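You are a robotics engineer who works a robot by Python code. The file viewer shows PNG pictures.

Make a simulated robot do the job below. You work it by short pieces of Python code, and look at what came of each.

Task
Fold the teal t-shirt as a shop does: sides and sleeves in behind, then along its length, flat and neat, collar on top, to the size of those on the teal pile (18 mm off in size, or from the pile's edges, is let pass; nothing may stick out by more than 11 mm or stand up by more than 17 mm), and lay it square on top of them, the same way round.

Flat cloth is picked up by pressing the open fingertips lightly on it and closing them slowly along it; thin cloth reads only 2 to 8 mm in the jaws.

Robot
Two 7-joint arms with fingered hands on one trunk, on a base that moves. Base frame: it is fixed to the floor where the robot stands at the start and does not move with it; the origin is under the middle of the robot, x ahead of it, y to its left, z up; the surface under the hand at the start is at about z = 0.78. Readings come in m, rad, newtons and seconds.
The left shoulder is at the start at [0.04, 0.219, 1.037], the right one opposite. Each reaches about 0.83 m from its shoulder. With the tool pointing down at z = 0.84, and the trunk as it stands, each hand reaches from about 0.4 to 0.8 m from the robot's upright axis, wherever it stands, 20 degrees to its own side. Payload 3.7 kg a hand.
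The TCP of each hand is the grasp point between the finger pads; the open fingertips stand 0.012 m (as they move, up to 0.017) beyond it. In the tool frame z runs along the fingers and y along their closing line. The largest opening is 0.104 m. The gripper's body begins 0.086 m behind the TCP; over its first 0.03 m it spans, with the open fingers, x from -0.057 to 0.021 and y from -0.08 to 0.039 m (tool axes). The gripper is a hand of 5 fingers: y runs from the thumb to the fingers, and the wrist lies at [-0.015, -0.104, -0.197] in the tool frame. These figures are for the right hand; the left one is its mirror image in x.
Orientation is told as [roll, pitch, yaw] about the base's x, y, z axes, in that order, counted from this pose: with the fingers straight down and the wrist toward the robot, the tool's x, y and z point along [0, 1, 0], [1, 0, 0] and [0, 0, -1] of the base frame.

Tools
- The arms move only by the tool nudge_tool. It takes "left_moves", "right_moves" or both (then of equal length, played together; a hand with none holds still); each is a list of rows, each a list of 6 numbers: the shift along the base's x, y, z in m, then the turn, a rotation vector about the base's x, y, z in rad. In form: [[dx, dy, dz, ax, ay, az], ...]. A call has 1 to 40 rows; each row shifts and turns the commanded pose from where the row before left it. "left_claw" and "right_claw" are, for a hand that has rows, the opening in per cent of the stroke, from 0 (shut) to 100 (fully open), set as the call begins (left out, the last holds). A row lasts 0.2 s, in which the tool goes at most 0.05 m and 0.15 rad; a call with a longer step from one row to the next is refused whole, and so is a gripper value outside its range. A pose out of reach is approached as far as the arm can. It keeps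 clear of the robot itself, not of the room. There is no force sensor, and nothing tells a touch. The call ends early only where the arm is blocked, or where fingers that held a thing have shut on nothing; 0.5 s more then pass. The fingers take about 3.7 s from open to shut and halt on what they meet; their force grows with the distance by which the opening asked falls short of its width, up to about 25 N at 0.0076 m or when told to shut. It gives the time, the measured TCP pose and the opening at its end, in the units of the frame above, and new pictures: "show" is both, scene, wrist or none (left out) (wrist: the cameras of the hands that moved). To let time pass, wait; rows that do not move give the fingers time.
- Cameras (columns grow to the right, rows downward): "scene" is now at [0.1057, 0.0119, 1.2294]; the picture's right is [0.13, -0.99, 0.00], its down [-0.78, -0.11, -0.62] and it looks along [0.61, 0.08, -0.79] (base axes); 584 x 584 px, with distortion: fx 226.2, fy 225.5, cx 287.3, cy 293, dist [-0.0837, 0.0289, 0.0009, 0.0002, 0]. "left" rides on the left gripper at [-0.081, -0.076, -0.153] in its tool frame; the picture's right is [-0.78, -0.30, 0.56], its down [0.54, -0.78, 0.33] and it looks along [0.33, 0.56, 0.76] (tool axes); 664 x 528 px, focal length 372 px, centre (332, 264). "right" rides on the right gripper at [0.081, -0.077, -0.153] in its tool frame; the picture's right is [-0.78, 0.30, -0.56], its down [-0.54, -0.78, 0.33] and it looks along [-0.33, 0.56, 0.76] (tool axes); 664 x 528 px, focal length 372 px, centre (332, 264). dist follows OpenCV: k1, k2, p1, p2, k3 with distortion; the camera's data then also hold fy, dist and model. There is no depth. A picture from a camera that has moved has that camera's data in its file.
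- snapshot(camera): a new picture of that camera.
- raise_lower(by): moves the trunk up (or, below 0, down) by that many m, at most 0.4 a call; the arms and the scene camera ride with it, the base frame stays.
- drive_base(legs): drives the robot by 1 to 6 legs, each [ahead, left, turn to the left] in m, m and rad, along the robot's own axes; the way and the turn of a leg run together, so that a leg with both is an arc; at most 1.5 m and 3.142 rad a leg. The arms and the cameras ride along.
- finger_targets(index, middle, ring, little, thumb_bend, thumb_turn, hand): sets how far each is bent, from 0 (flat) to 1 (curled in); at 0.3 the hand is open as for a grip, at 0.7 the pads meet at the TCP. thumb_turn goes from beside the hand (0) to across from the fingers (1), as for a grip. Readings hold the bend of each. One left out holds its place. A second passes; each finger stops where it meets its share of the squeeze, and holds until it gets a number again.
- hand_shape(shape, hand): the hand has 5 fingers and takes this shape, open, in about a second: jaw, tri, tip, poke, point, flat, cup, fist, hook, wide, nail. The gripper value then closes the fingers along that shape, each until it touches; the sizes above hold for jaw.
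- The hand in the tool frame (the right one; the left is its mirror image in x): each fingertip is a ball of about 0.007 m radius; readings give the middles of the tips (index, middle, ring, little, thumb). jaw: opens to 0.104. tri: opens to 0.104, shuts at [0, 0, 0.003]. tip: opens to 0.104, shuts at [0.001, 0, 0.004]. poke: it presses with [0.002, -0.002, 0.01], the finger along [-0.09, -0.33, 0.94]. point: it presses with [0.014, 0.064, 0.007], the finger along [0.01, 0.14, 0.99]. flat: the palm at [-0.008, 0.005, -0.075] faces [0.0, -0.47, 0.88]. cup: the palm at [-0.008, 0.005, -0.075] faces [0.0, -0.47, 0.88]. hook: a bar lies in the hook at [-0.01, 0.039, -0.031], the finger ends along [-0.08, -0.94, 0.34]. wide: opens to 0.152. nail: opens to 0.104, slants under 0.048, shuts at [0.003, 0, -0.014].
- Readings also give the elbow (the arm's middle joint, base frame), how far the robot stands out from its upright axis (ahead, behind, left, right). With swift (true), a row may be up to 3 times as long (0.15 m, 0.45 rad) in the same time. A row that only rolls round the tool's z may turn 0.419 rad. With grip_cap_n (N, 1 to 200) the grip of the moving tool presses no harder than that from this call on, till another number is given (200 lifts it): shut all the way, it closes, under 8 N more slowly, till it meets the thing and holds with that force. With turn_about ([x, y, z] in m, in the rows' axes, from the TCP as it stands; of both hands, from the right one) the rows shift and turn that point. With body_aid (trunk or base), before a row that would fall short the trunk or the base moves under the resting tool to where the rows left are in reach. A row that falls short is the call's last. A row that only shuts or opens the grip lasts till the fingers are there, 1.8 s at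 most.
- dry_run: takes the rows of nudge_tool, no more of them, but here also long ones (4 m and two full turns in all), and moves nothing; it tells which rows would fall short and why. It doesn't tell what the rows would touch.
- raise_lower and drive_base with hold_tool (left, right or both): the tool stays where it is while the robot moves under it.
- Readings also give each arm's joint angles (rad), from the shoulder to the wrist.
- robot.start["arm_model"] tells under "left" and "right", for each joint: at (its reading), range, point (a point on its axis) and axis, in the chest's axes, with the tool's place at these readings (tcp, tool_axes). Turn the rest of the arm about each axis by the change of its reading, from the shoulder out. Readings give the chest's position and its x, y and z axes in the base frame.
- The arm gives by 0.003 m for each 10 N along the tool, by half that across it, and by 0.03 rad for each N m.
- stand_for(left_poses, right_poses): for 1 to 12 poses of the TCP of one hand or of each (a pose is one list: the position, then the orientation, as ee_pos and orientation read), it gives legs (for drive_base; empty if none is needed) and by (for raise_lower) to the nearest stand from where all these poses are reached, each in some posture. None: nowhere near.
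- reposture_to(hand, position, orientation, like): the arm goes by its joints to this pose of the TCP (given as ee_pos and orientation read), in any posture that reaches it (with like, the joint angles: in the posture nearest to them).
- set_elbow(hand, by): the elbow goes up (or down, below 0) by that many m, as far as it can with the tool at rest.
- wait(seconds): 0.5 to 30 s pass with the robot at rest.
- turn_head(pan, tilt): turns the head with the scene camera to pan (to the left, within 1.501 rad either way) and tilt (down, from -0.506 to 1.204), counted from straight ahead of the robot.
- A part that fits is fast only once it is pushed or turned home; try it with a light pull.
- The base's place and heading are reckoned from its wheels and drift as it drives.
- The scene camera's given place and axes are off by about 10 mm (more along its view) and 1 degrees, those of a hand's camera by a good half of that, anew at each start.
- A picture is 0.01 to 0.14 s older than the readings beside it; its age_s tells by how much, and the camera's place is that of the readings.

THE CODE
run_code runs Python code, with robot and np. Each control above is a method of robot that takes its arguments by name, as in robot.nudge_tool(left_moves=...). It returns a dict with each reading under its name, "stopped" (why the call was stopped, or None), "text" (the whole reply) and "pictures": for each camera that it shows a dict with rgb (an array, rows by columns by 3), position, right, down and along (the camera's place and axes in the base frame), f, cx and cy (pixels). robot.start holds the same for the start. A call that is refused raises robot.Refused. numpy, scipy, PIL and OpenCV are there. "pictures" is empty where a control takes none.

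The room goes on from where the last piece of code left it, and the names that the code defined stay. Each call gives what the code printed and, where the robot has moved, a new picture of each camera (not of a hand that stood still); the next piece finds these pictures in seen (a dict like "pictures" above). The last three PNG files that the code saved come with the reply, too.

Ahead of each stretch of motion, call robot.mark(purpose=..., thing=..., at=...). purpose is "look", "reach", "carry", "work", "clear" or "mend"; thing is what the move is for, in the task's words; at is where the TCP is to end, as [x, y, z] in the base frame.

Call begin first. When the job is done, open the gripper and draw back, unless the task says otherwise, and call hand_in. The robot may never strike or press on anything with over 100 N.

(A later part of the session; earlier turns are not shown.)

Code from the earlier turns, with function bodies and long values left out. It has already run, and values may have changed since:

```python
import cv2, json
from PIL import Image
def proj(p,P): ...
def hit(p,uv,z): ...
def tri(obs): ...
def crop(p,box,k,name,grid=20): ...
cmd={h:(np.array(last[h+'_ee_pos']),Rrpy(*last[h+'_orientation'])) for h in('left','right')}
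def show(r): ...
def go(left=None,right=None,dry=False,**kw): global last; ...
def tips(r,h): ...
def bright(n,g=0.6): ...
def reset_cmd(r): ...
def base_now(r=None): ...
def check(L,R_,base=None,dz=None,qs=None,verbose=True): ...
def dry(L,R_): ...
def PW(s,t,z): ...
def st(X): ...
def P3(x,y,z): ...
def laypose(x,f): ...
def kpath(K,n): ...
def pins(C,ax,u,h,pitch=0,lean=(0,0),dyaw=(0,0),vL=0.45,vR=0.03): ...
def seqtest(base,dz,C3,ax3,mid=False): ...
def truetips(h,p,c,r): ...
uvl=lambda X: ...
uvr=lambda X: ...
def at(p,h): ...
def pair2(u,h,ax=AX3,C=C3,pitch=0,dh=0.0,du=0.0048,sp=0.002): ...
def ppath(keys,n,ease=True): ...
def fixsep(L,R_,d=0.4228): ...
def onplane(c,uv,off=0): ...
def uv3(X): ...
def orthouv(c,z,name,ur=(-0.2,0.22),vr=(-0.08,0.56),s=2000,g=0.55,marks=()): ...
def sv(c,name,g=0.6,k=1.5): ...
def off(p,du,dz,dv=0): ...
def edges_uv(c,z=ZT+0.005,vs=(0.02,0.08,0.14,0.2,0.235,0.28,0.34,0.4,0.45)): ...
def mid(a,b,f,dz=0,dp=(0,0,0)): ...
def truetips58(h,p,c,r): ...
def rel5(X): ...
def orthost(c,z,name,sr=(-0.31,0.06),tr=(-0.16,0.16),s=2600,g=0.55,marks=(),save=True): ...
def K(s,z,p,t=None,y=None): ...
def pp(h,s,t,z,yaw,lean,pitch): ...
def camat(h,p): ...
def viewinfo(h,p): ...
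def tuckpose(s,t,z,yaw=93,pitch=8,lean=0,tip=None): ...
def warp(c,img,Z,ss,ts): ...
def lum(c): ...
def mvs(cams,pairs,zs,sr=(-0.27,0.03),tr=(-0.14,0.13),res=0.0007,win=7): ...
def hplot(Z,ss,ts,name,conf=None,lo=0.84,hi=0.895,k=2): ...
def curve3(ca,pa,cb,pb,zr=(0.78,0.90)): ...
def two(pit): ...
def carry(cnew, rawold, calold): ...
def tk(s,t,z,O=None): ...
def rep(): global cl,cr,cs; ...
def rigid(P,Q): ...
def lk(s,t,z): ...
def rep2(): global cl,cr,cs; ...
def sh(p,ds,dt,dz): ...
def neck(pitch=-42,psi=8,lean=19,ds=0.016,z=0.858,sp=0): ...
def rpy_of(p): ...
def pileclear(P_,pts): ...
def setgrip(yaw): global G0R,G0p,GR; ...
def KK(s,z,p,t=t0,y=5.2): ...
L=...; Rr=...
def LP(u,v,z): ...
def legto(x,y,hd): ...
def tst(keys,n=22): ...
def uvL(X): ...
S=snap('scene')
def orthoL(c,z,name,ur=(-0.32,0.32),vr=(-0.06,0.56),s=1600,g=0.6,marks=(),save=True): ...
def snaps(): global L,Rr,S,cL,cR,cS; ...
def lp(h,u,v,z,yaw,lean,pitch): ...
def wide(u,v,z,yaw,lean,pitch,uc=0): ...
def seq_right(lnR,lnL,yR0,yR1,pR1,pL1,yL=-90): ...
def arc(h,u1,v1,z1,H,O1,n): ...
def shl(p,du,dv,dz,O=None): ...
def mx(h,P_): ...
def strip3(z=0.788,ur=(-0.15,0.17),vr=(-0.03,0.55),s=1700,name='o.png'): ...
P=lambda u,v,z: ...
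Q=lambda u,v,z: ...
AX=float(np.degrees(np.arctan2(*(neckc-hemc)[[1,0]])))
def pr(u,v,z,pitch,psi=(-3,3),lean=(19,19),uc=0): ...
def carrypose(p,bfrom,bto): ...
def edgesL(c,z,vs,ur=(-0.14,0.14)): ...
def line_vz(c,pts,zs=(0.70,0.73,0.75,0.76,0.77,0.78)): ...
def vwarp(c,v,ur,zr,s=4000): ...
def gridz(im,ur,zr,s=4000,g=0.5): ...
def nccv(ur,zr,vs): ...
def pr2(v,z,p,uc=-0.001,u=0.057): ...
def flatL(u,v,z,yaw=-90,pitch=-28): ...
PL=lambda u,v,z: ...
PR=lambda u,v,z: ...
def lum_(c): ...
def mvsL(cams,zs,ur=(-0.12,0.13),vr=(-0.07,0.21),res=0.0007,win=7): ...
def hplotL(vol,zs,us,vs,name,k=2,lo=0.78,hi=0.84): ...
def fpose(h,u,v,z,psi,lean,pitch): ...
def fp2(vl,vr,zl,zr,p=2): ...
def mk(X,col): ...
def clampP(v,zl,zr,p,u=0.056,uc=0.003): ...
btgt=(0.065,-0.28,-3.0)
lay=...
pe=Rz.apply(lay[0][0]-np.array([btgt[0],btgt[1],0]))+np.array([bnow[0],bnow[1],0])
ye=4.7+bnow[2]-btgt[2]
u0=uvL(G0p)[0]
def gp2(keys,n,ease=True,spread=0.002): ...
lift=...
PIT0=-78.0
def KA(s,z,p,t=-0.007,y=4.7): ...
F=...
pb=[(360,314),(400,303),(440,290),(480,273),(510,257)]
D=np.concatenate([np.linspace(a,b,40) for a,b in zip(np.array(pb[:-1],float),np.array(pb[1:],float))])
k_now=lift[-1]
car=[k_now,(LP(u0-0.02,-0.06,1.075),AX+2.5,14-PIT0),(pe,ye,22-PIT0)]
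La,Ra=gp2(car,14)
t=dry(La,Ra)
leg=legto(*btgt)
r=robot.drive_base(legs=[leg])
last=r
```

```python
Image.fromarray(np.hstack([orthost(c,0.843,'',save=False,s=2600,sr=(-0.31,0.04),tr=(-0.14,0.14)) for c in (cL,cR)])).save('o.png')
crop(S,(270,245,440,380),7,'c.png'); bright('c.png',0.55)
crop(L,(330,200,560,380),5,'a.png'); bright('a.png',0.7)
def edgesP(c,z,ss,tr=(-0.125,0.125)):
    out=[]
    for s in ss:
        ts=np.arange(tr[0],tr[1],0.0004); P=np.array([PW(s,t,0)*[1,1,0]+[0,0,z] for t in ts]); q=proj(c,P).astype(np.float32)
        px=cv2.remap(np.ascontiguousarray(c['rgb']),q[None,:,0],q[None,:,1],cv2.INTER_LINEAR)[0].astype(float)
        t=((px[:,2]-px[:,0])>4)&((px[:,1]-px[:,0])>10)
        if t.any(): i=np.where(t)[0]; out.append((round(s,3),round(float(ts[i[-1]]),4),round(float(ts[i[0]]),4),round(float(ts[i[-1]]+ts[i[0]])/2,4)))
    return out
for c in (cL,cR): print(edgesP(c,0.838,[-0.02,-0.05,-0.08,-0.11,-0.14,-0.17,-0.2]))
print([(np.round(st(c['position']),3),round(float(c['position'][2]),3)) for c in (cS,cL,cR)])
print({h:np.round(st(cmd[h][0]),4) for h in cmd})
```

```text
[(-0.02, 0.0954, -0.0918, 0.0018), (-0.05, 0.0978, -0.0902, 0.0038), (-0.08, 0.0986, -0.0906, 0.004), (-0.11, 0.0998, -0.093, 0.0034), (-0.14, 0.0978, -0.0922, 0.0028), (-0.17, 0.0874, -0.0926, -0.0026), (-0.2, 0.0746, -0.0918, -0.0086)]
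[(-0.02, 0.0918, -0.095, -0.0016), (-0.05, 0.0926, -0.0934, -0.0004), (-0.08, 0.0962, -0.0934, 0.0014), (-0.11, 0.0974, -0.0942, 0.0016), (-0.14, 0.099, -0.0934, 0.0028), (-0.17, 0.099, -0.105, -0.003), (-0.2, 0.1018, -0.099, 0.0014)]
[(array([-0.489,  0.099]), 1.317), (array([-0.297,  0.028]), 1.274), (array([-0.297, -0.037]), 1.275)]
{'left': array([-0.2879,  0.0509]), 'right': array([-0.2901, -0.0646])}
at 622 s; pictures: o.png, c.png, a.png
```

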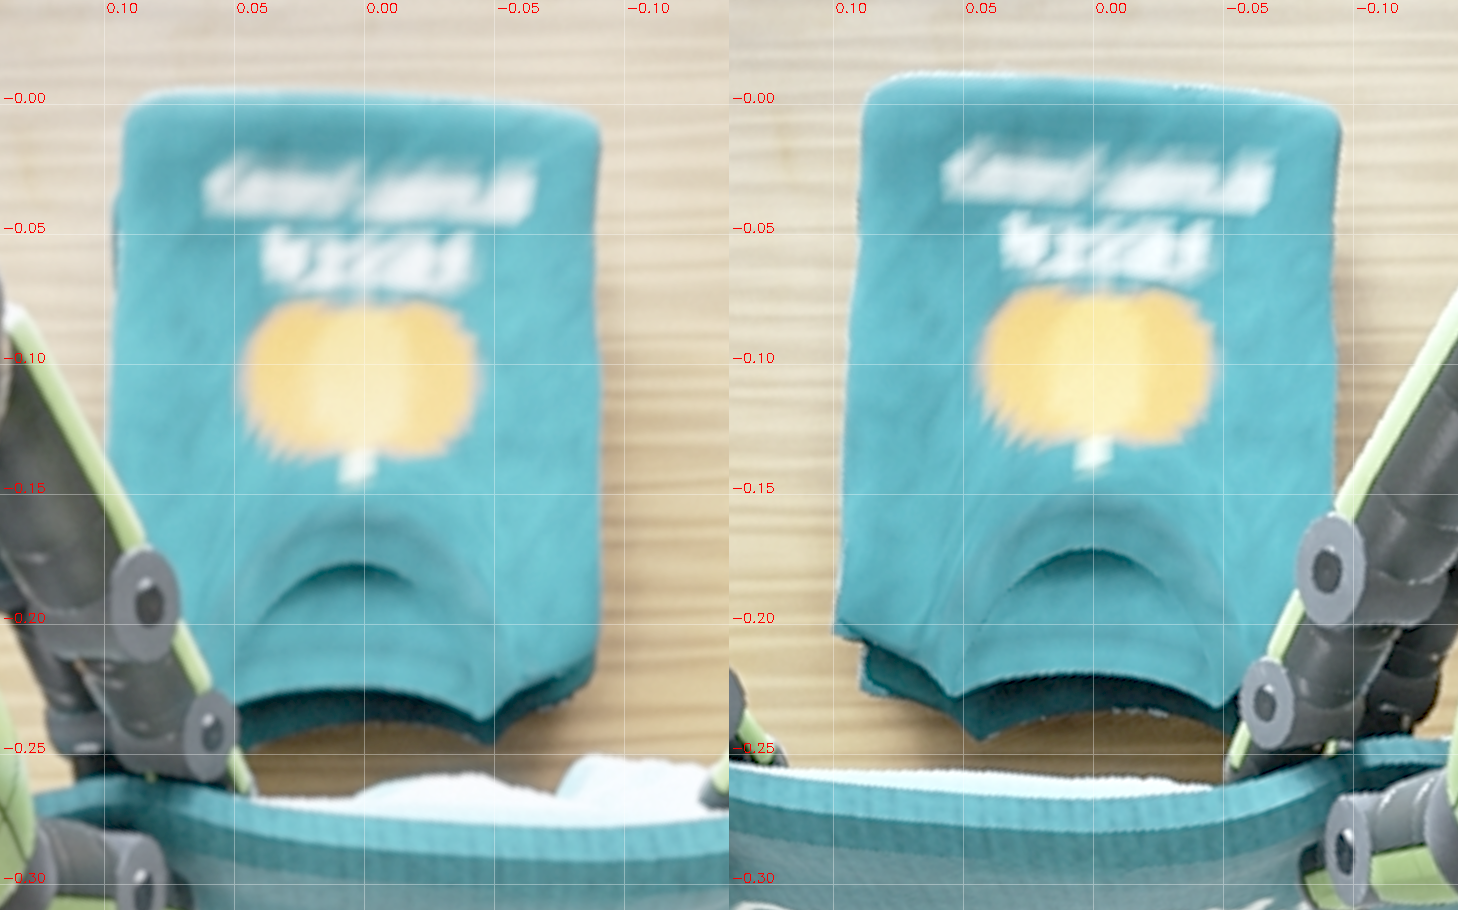

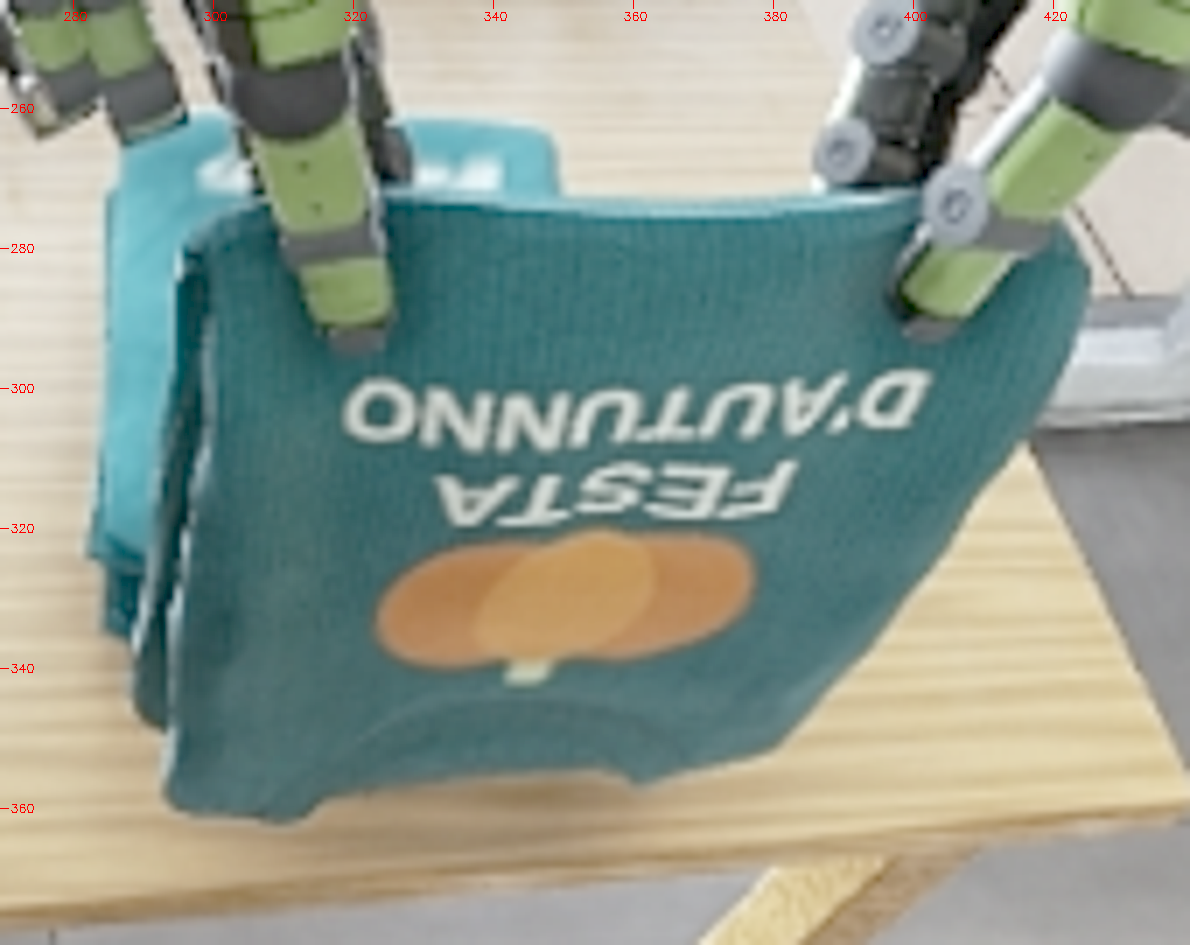

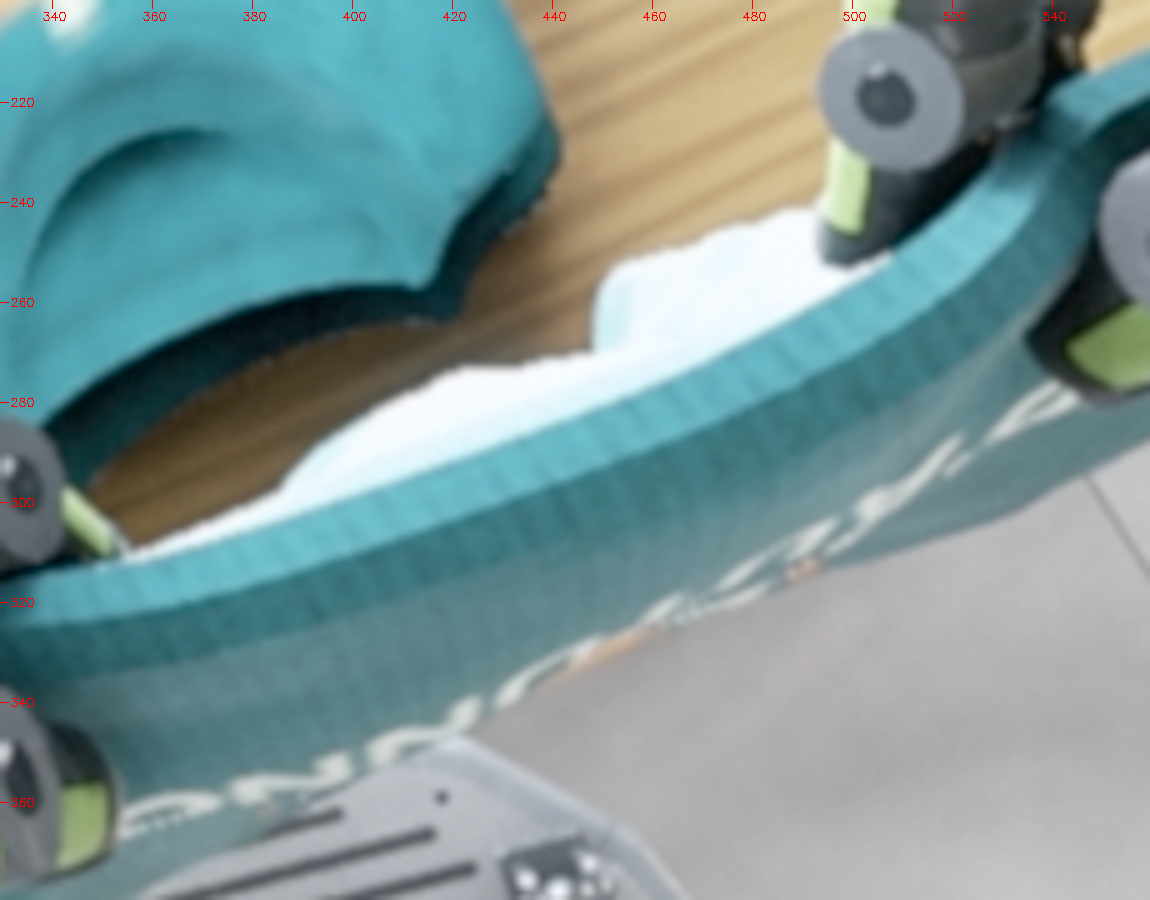

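```python
TT,YY=0.002,4.3
def KB(s,z,p,t=None,y=None): return KA(s,z,p,TT if t is None else t,YY if y is None else y)
g=(cmd['left'][0]+cmd['right'][0])/2; print(st(g),g[2])
lay1=[(g,4.43,22-PIT0),KB(-0.284,1.06,23,t=-0.001),KB(-0.278,1.035,23.5),KB(-0.256,1.014,24.5),KB(-0.203,1.005,27.5)]
lay2=[lay1[-1],KB(-0.133,0.975,31.5),KB(-0.073,0.927,35.5),KB(-0.040,0.893,38.5)]
La,Ra=gp2(lay1+lay2[1:],38)
print(mx('left',La),mx('right',Ra)); t=dry(La,Ra); print(t)
o,q=check(La,Ra)
Le,Re=gp2([lay2[-1],KB(-0.005,0.874,40),KB(0.015,0.877,33),KB(0.04,0.885,27)],8); o,q=check(Le,Re,qs=q)
```

```text
[-0.28900887 -0.00683451] 1.0862500000000002
(0.0113, 0.011) (0.0113, 0.011)
every row is in reach
[(0, 0, 33), (0, 0, 33), (0, 0, 33), (0, 0, 33), (0, 0, 33), (0, 0, 33), (0, 0, 33), (0, 0, 33), (0, 0, 33), (0, 0, 33), (0, 0, 33), (0, 0, 33), (0, 0, 33), (0, 0, 33), (0, 0, 33), (0, 0, 33), (0, 0, 33), (0, 0, 33), (0, 0, 33), (0, 0, 33), (0, 0, 33), (0, 0, 33), (0, 0, 33), (0, 0, 33), (0, 0, 33), (0, 0, 33), (0, 0, 33), (0, 0, 33), (0, 0, 33), (0, 0, 33), (0, 0, 33), (0, 0, 33), (0, 0, 33), (0, 0, 33), (0, 0, 33), (0, 0, 33), (0, 0, 33), (0, 0, 33)]
[(0, 0, 33), (0, 0, 33), (0, 0, 33), (0, 2, 33), (0, 0, 33), (0, 0, 33), (0, 0, 33), (0, 0, 33)]
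at 624 s; pictures: scene
```

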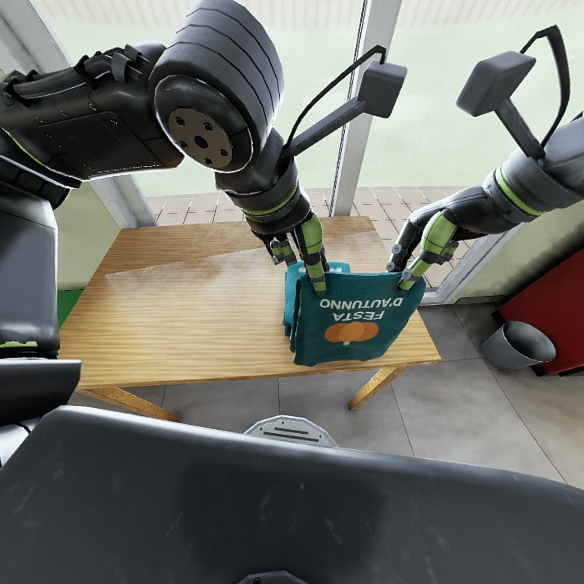

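```python
lay1=[(g,4.43,22-PIT0),KB(-0.284,1.06,23,t=-0.001),KB(-0.278,1.038,23.5),KB(-0.256,1.02,24.5),KB(-0.203,1.009,27.5),KB(-0.165,0.992,29.7)]
La,Ra=gp2(lay1,20)
robot.mark(purpose='carry',thing='teal t-shirt',at=KB(-0.008,0.874,40)[0].tolist())
r=go(La,Ra)
snaps()
crop(S,(260,220,420,380),7,'c.png'); bright('c.png',0.55)
Image.fromarray(np.hstack([orthost(c,0.845,'',save=False,s=2200,sr=(-0.33,0.04),tr=(-0.15,0.15)) for c in (cL,cR)])).save('o.png')
```

```text
t 628.6 stopped None
left [ 0.483  -0.2867  0.9918] err mm [-2.1  0.6  1. ] rot [ 0.003 -0.006 -0.004] gap 0.0 bend [0.7, 0.71, 1.0, 1.0, 0.69, 1.0]
right [ 0.4915 -0.4024  0.9941] err mm [-2.4  1.4  0.8] rot [ 0.004 -0.003  0.004] gap 0.0 bend [0.7, 0.7, 1.0, 1.0, 0.7, 1.0]
at 629 s; pictures: scene, right, left, c.png, o.png
```

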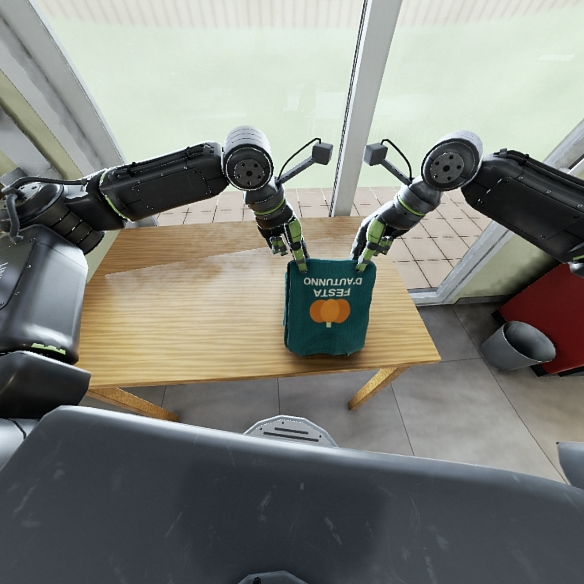

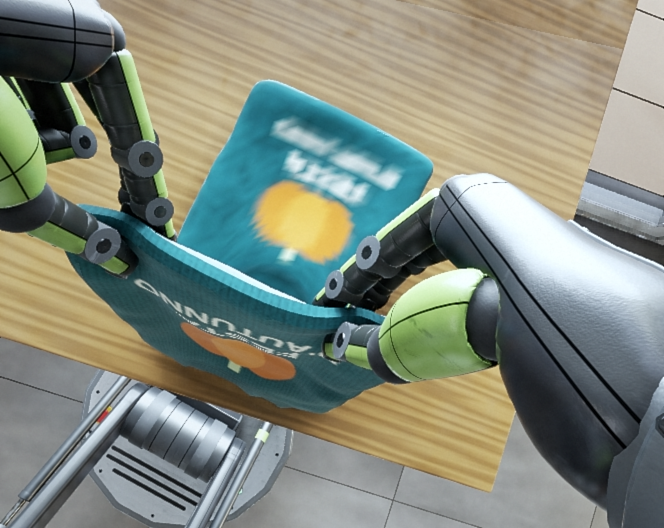

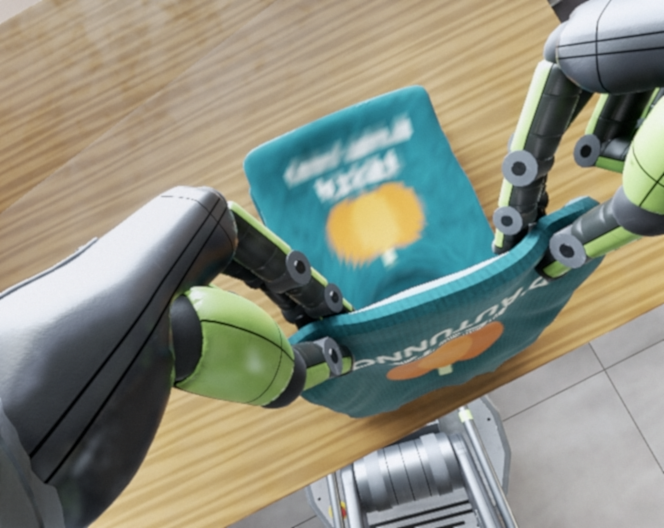

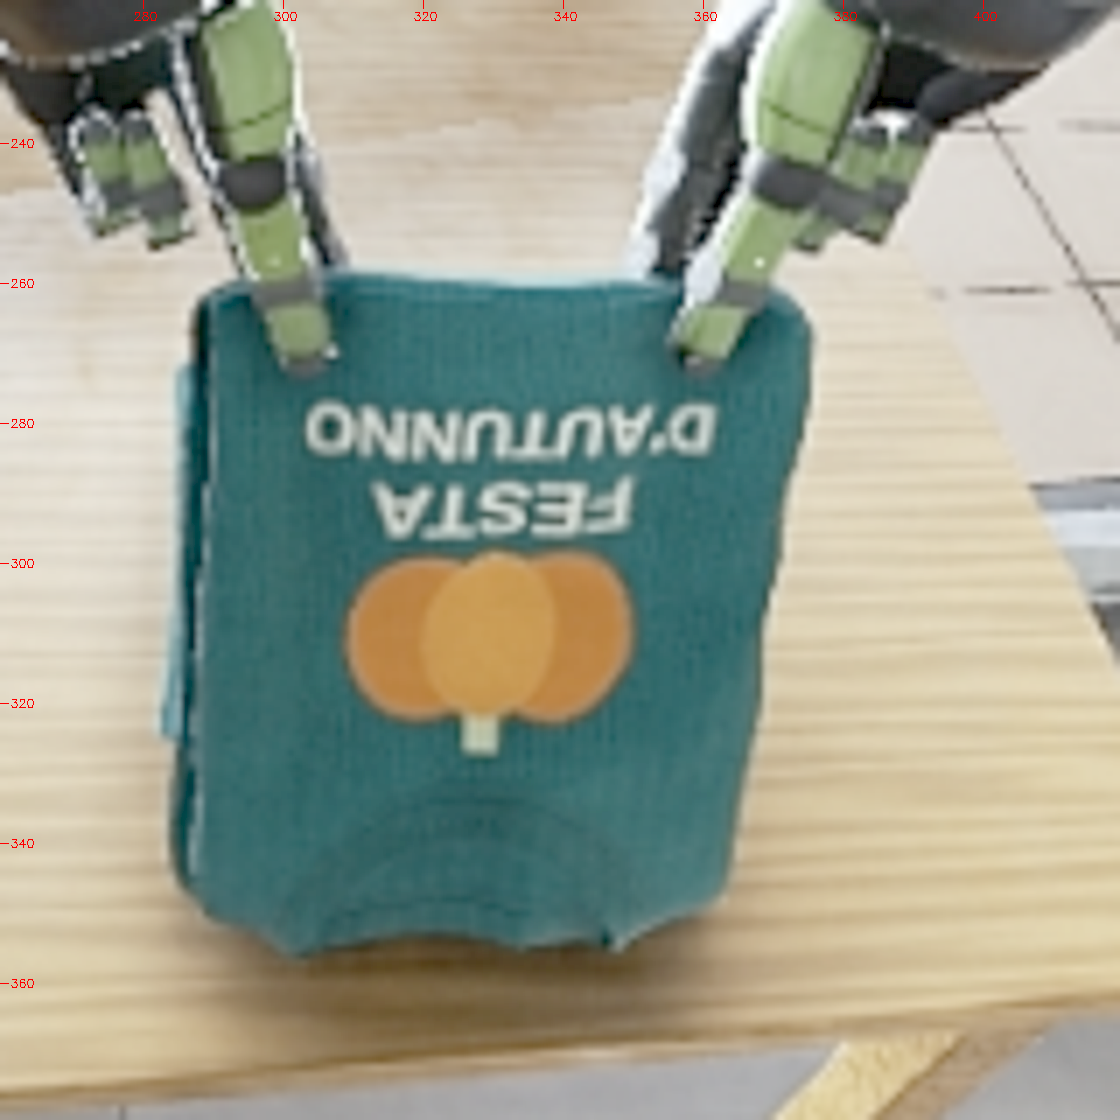

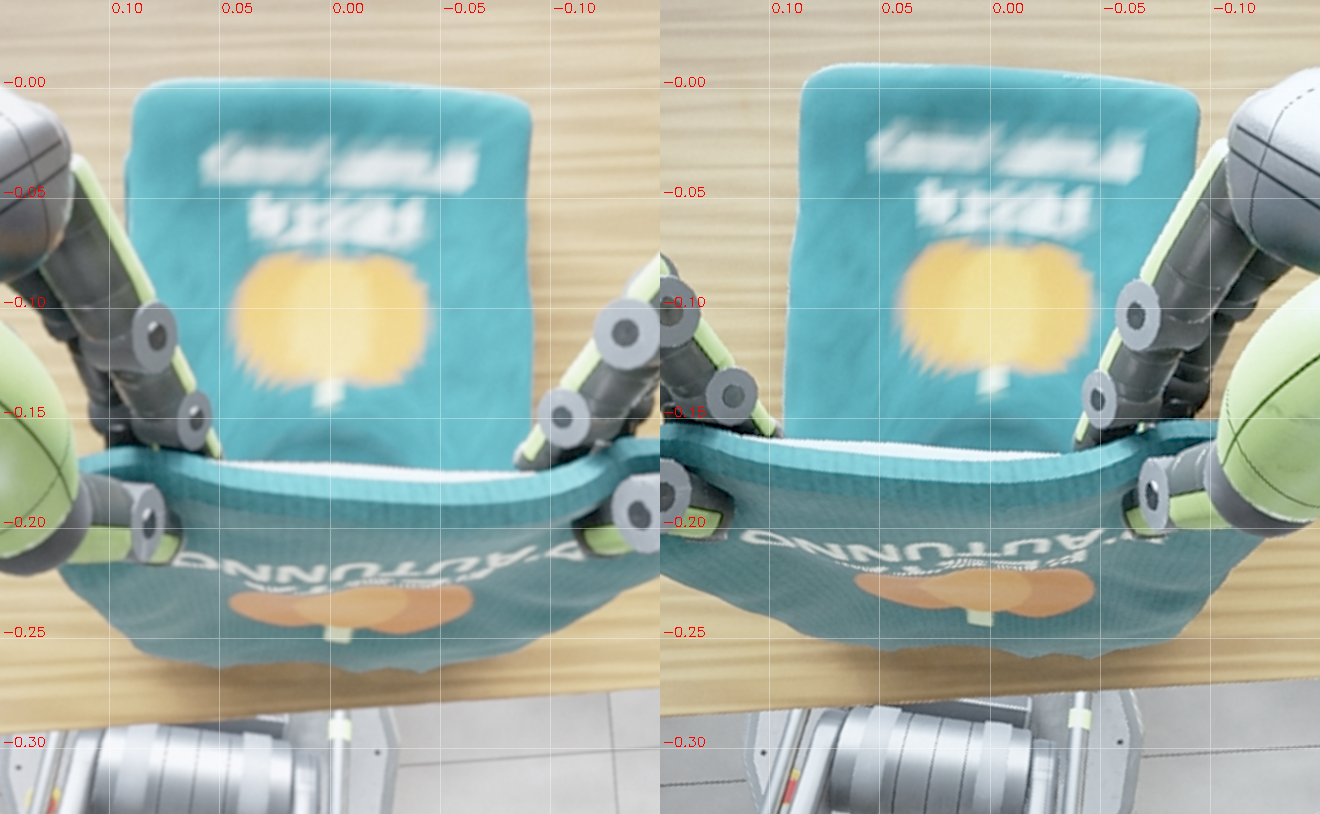

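```python
TT=0.001
lay2=[lay1[-1],KB(-0.133,0.974,31.5),KB(-0.073,0.927,35.5),KB(-0.040,0.895,38.5)]
La,Ra=gp2(lay2,18)
r=go(La,Ra)
snaps()
crop(S,(265,230,385,360),8,'c.png'); bright('c.png',0.55)
Image.fromarray(np.hstack([orthost(c,0.86,'',save=False,s=1800,sr=(-0.33,0.04),tr=(-0.15,0.15)) for c in (cS,cL,cR)])).save('o.png')
```

```text
t 635.0 stopped None
left [ 0.6077 -0.2764  0.8947] err mm [-2.   0.6  1. ] rot [ 0.    -0.005 -0.003] gap 0.0 bend [0.7, 0.71, 1.0, 1.0, 0.69, 1.0]
right [ 0.6162 -0.3926  0.8978] err mm [-2.3  0.8  1.5] rot [-0.003 -0.     0.003] gap 0.0 bend [0.7, 0.7, 1.0, 1.0, 0.7, 1.0]
at 636 s; pictures: scene, right, left, c.png, o.png
```

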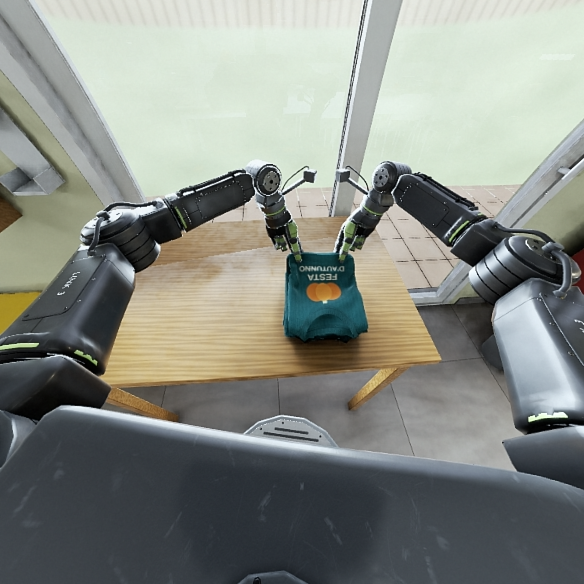

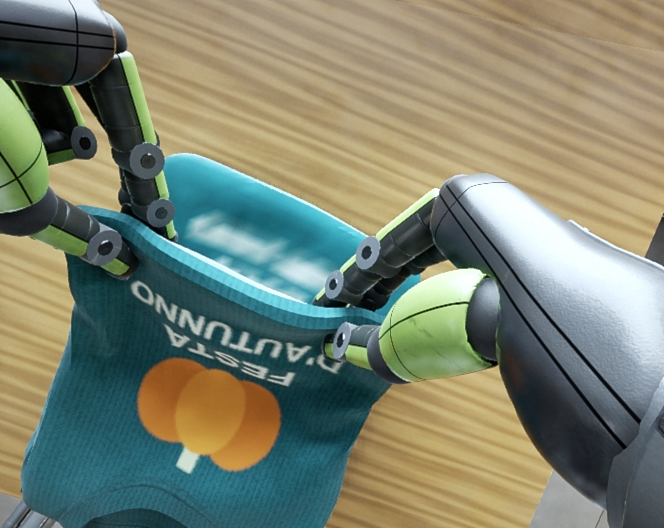

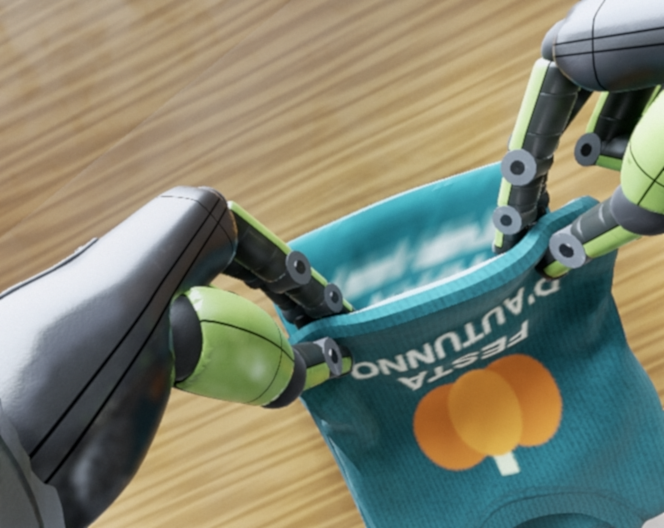

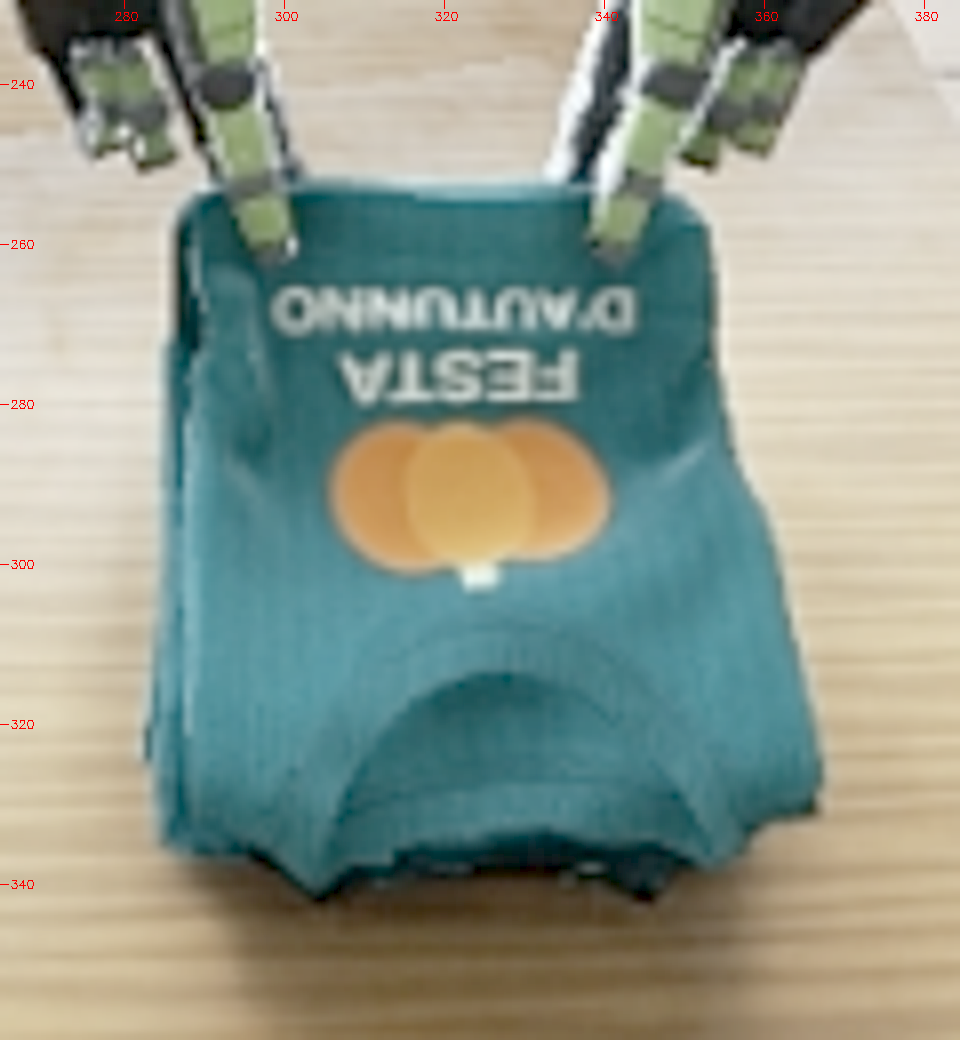

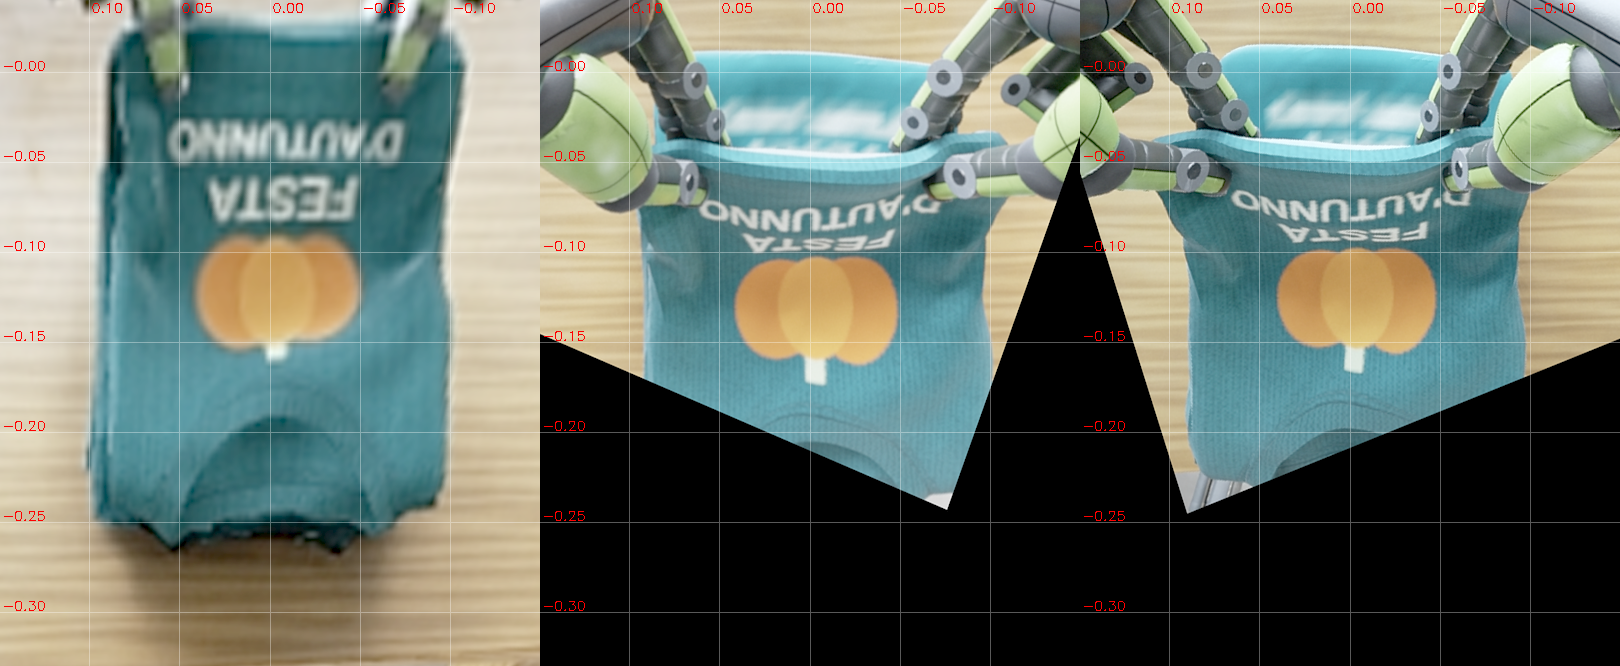

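```python
lay3=[lay2[-1],KB(-0.026,0.882,39.5,t=0.003),KB(-0.014,0.874,40,t=0.004)]
La,Ra=gp2(lay3,7)
t=dry(La,Ra); print(t); assert 'every row is in reach' in t
r=go(La,Ra)
snaps()
crop(S,(265,230,385,360),8,'c.png'); bright('c.png',0.55)
Image.fromarray(np.hstack([orthost(c,0.86,'',save=False,s=1800,sr=(-0.33,0.04),tr=(-0.15,0.15)) for c in (cS,cL,cR)])).save('o.png')
```

```text
every row is in reach
t 638.1 stopped None
left [ 0.6336 -0.2717  0.8739] err mm [-1.7 -0.   1.2] rot [-0.002  0.004 -0.003] gap 0.0 bend [0.7, 0.71, 1.0, 1.0, 0.69, 1.0]
right [ 0.6419 -0.3878  0.8764] err mm [-2.2  0.3  1.1] rot [-0.001 -0.005  0.004] gap 0.0 bend [0.7, 0.7, 1.0, 1.0, 0.7, 1.0]
at 638 s; pictures: scene, right, left, c.png, o.png
```

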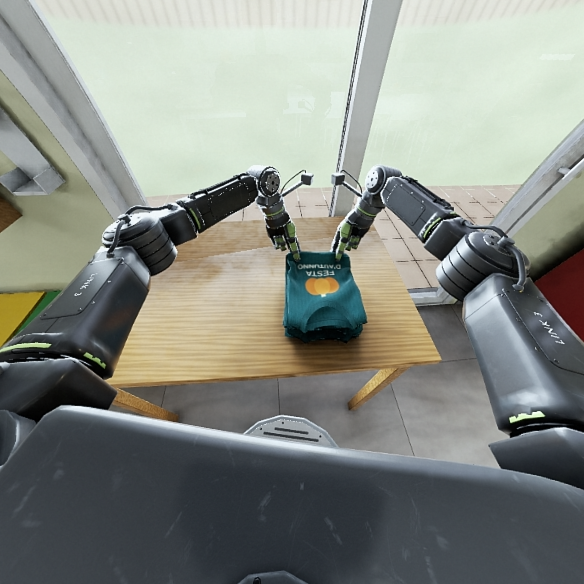

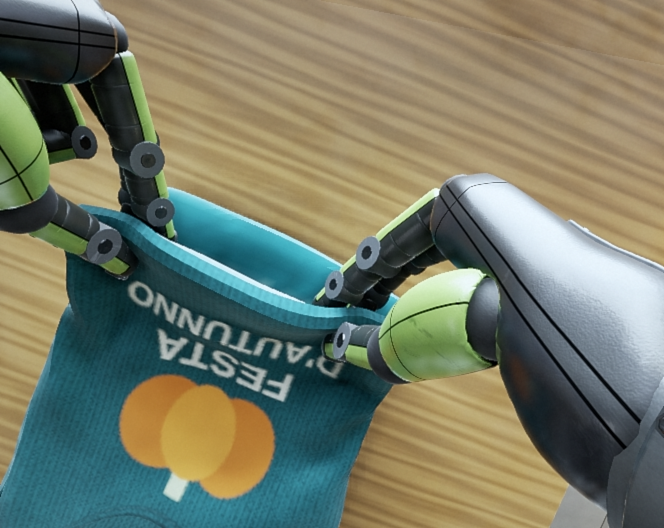

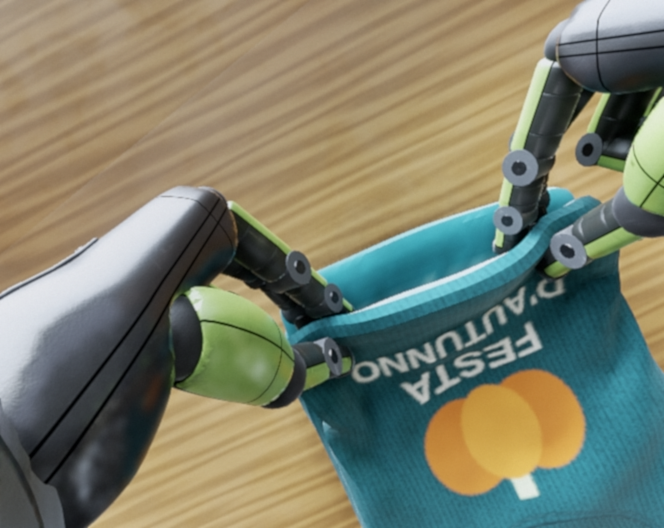

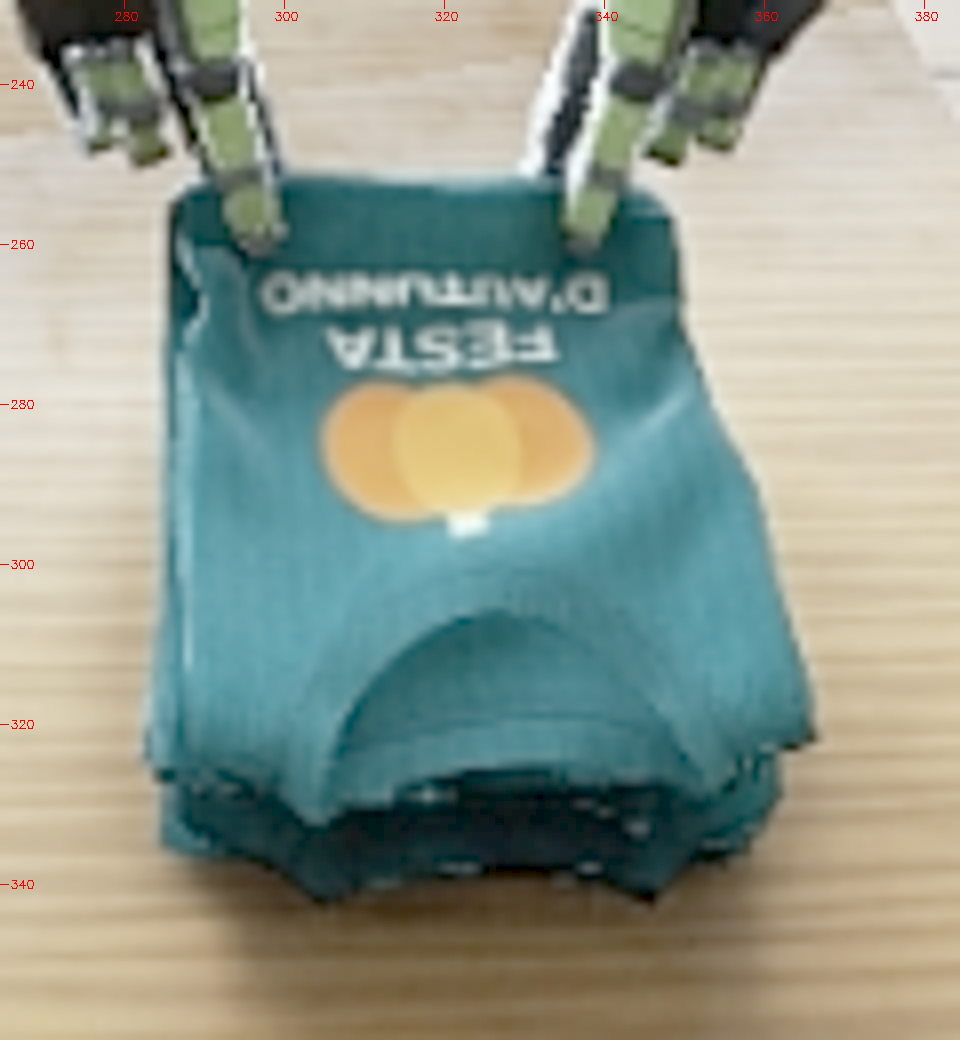

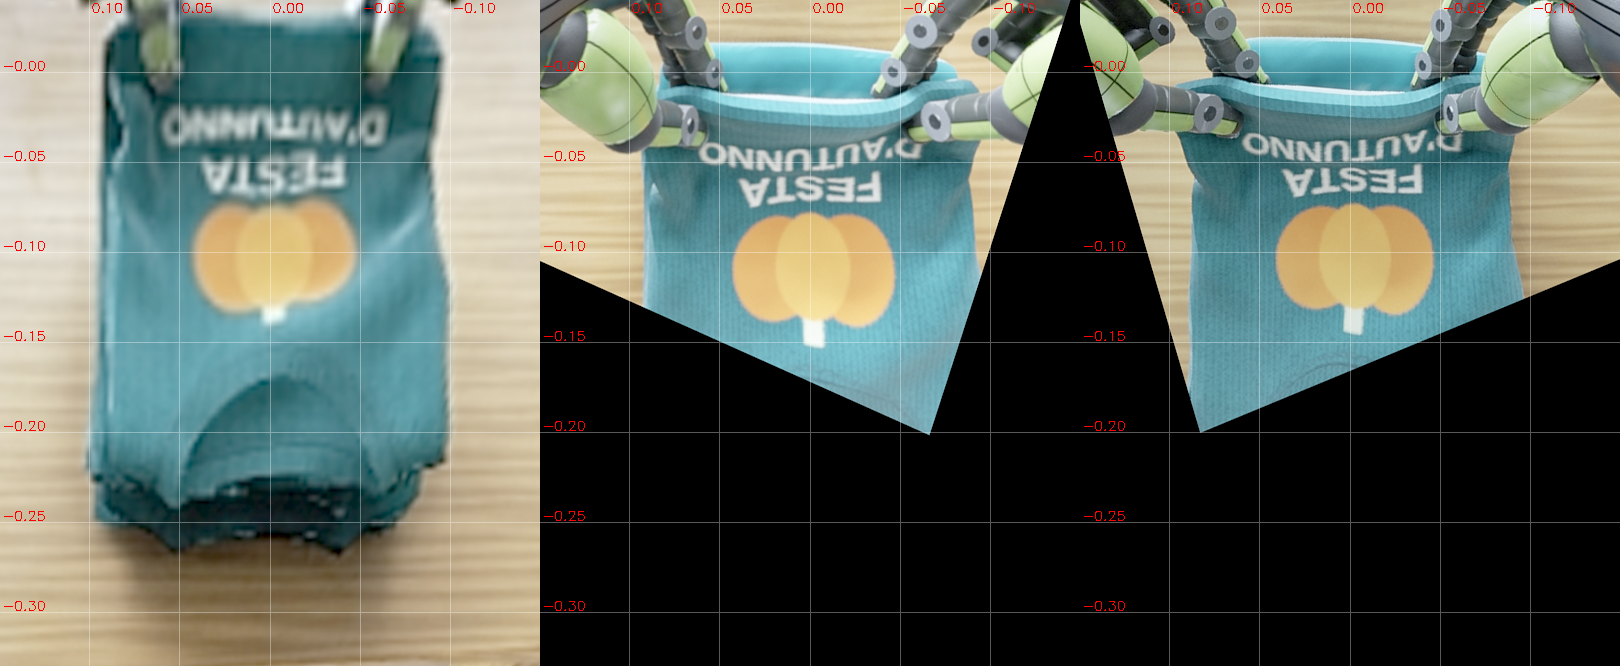

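```python
TT=0.004
rel=[lay3[-1],KB(-0.010,0.876,37),KB(0.008,0.877,31),KB(0.030,0.881,26),KB(0.038,0.91,24),KB(0.030,0.96,24)]
La,Ra=gp2(rel,22)
La=[La[0]]*2+La; Ra=[Ra[0]]*2+Ra
t=dry(La,Ra); print(t,mx('left',La)); assert 'every row is in reach' in t
robot.mark(purpose='clear',thing='teal t-shirt',at=rel[-1][0].tolist())
r=go(La,Ra,left_claw=32,right_claw=32)
snaps()
crop(S,(265,230,385,360),8,'c.png'); bright('c.png',0.55)
Image.fromarray(np.hstack([orthost(c,0.86,'',save=False,s=1800,sr=(-0.33,0.04),tr=(-0.15,0.15)) for c in (cS,cL,cR)])).save('o.png')
```

```text
every row is in reach (0.0089, 0.028)
t 643.5 stopped None
left [ 0.6771 -0.2666  0.9601] err mm [-2.   1.1  1.4] rot [-0.003  0.    -0.002] gap 0.0336 bend [0.57, 0.57, 0.95, 0.97, 0.57, 1.0]
right [ 0.6861 -0.3839  0.9619] err mm [-1.8  0.2  0.6] rot [-0.002  0.004  0.002] gap 0.0336 bend [0.57, 0.57, 0.95, 0.96, 0.57, 1.0]
at 644 s; pictures: scene, right, left, c.png, o.png
```

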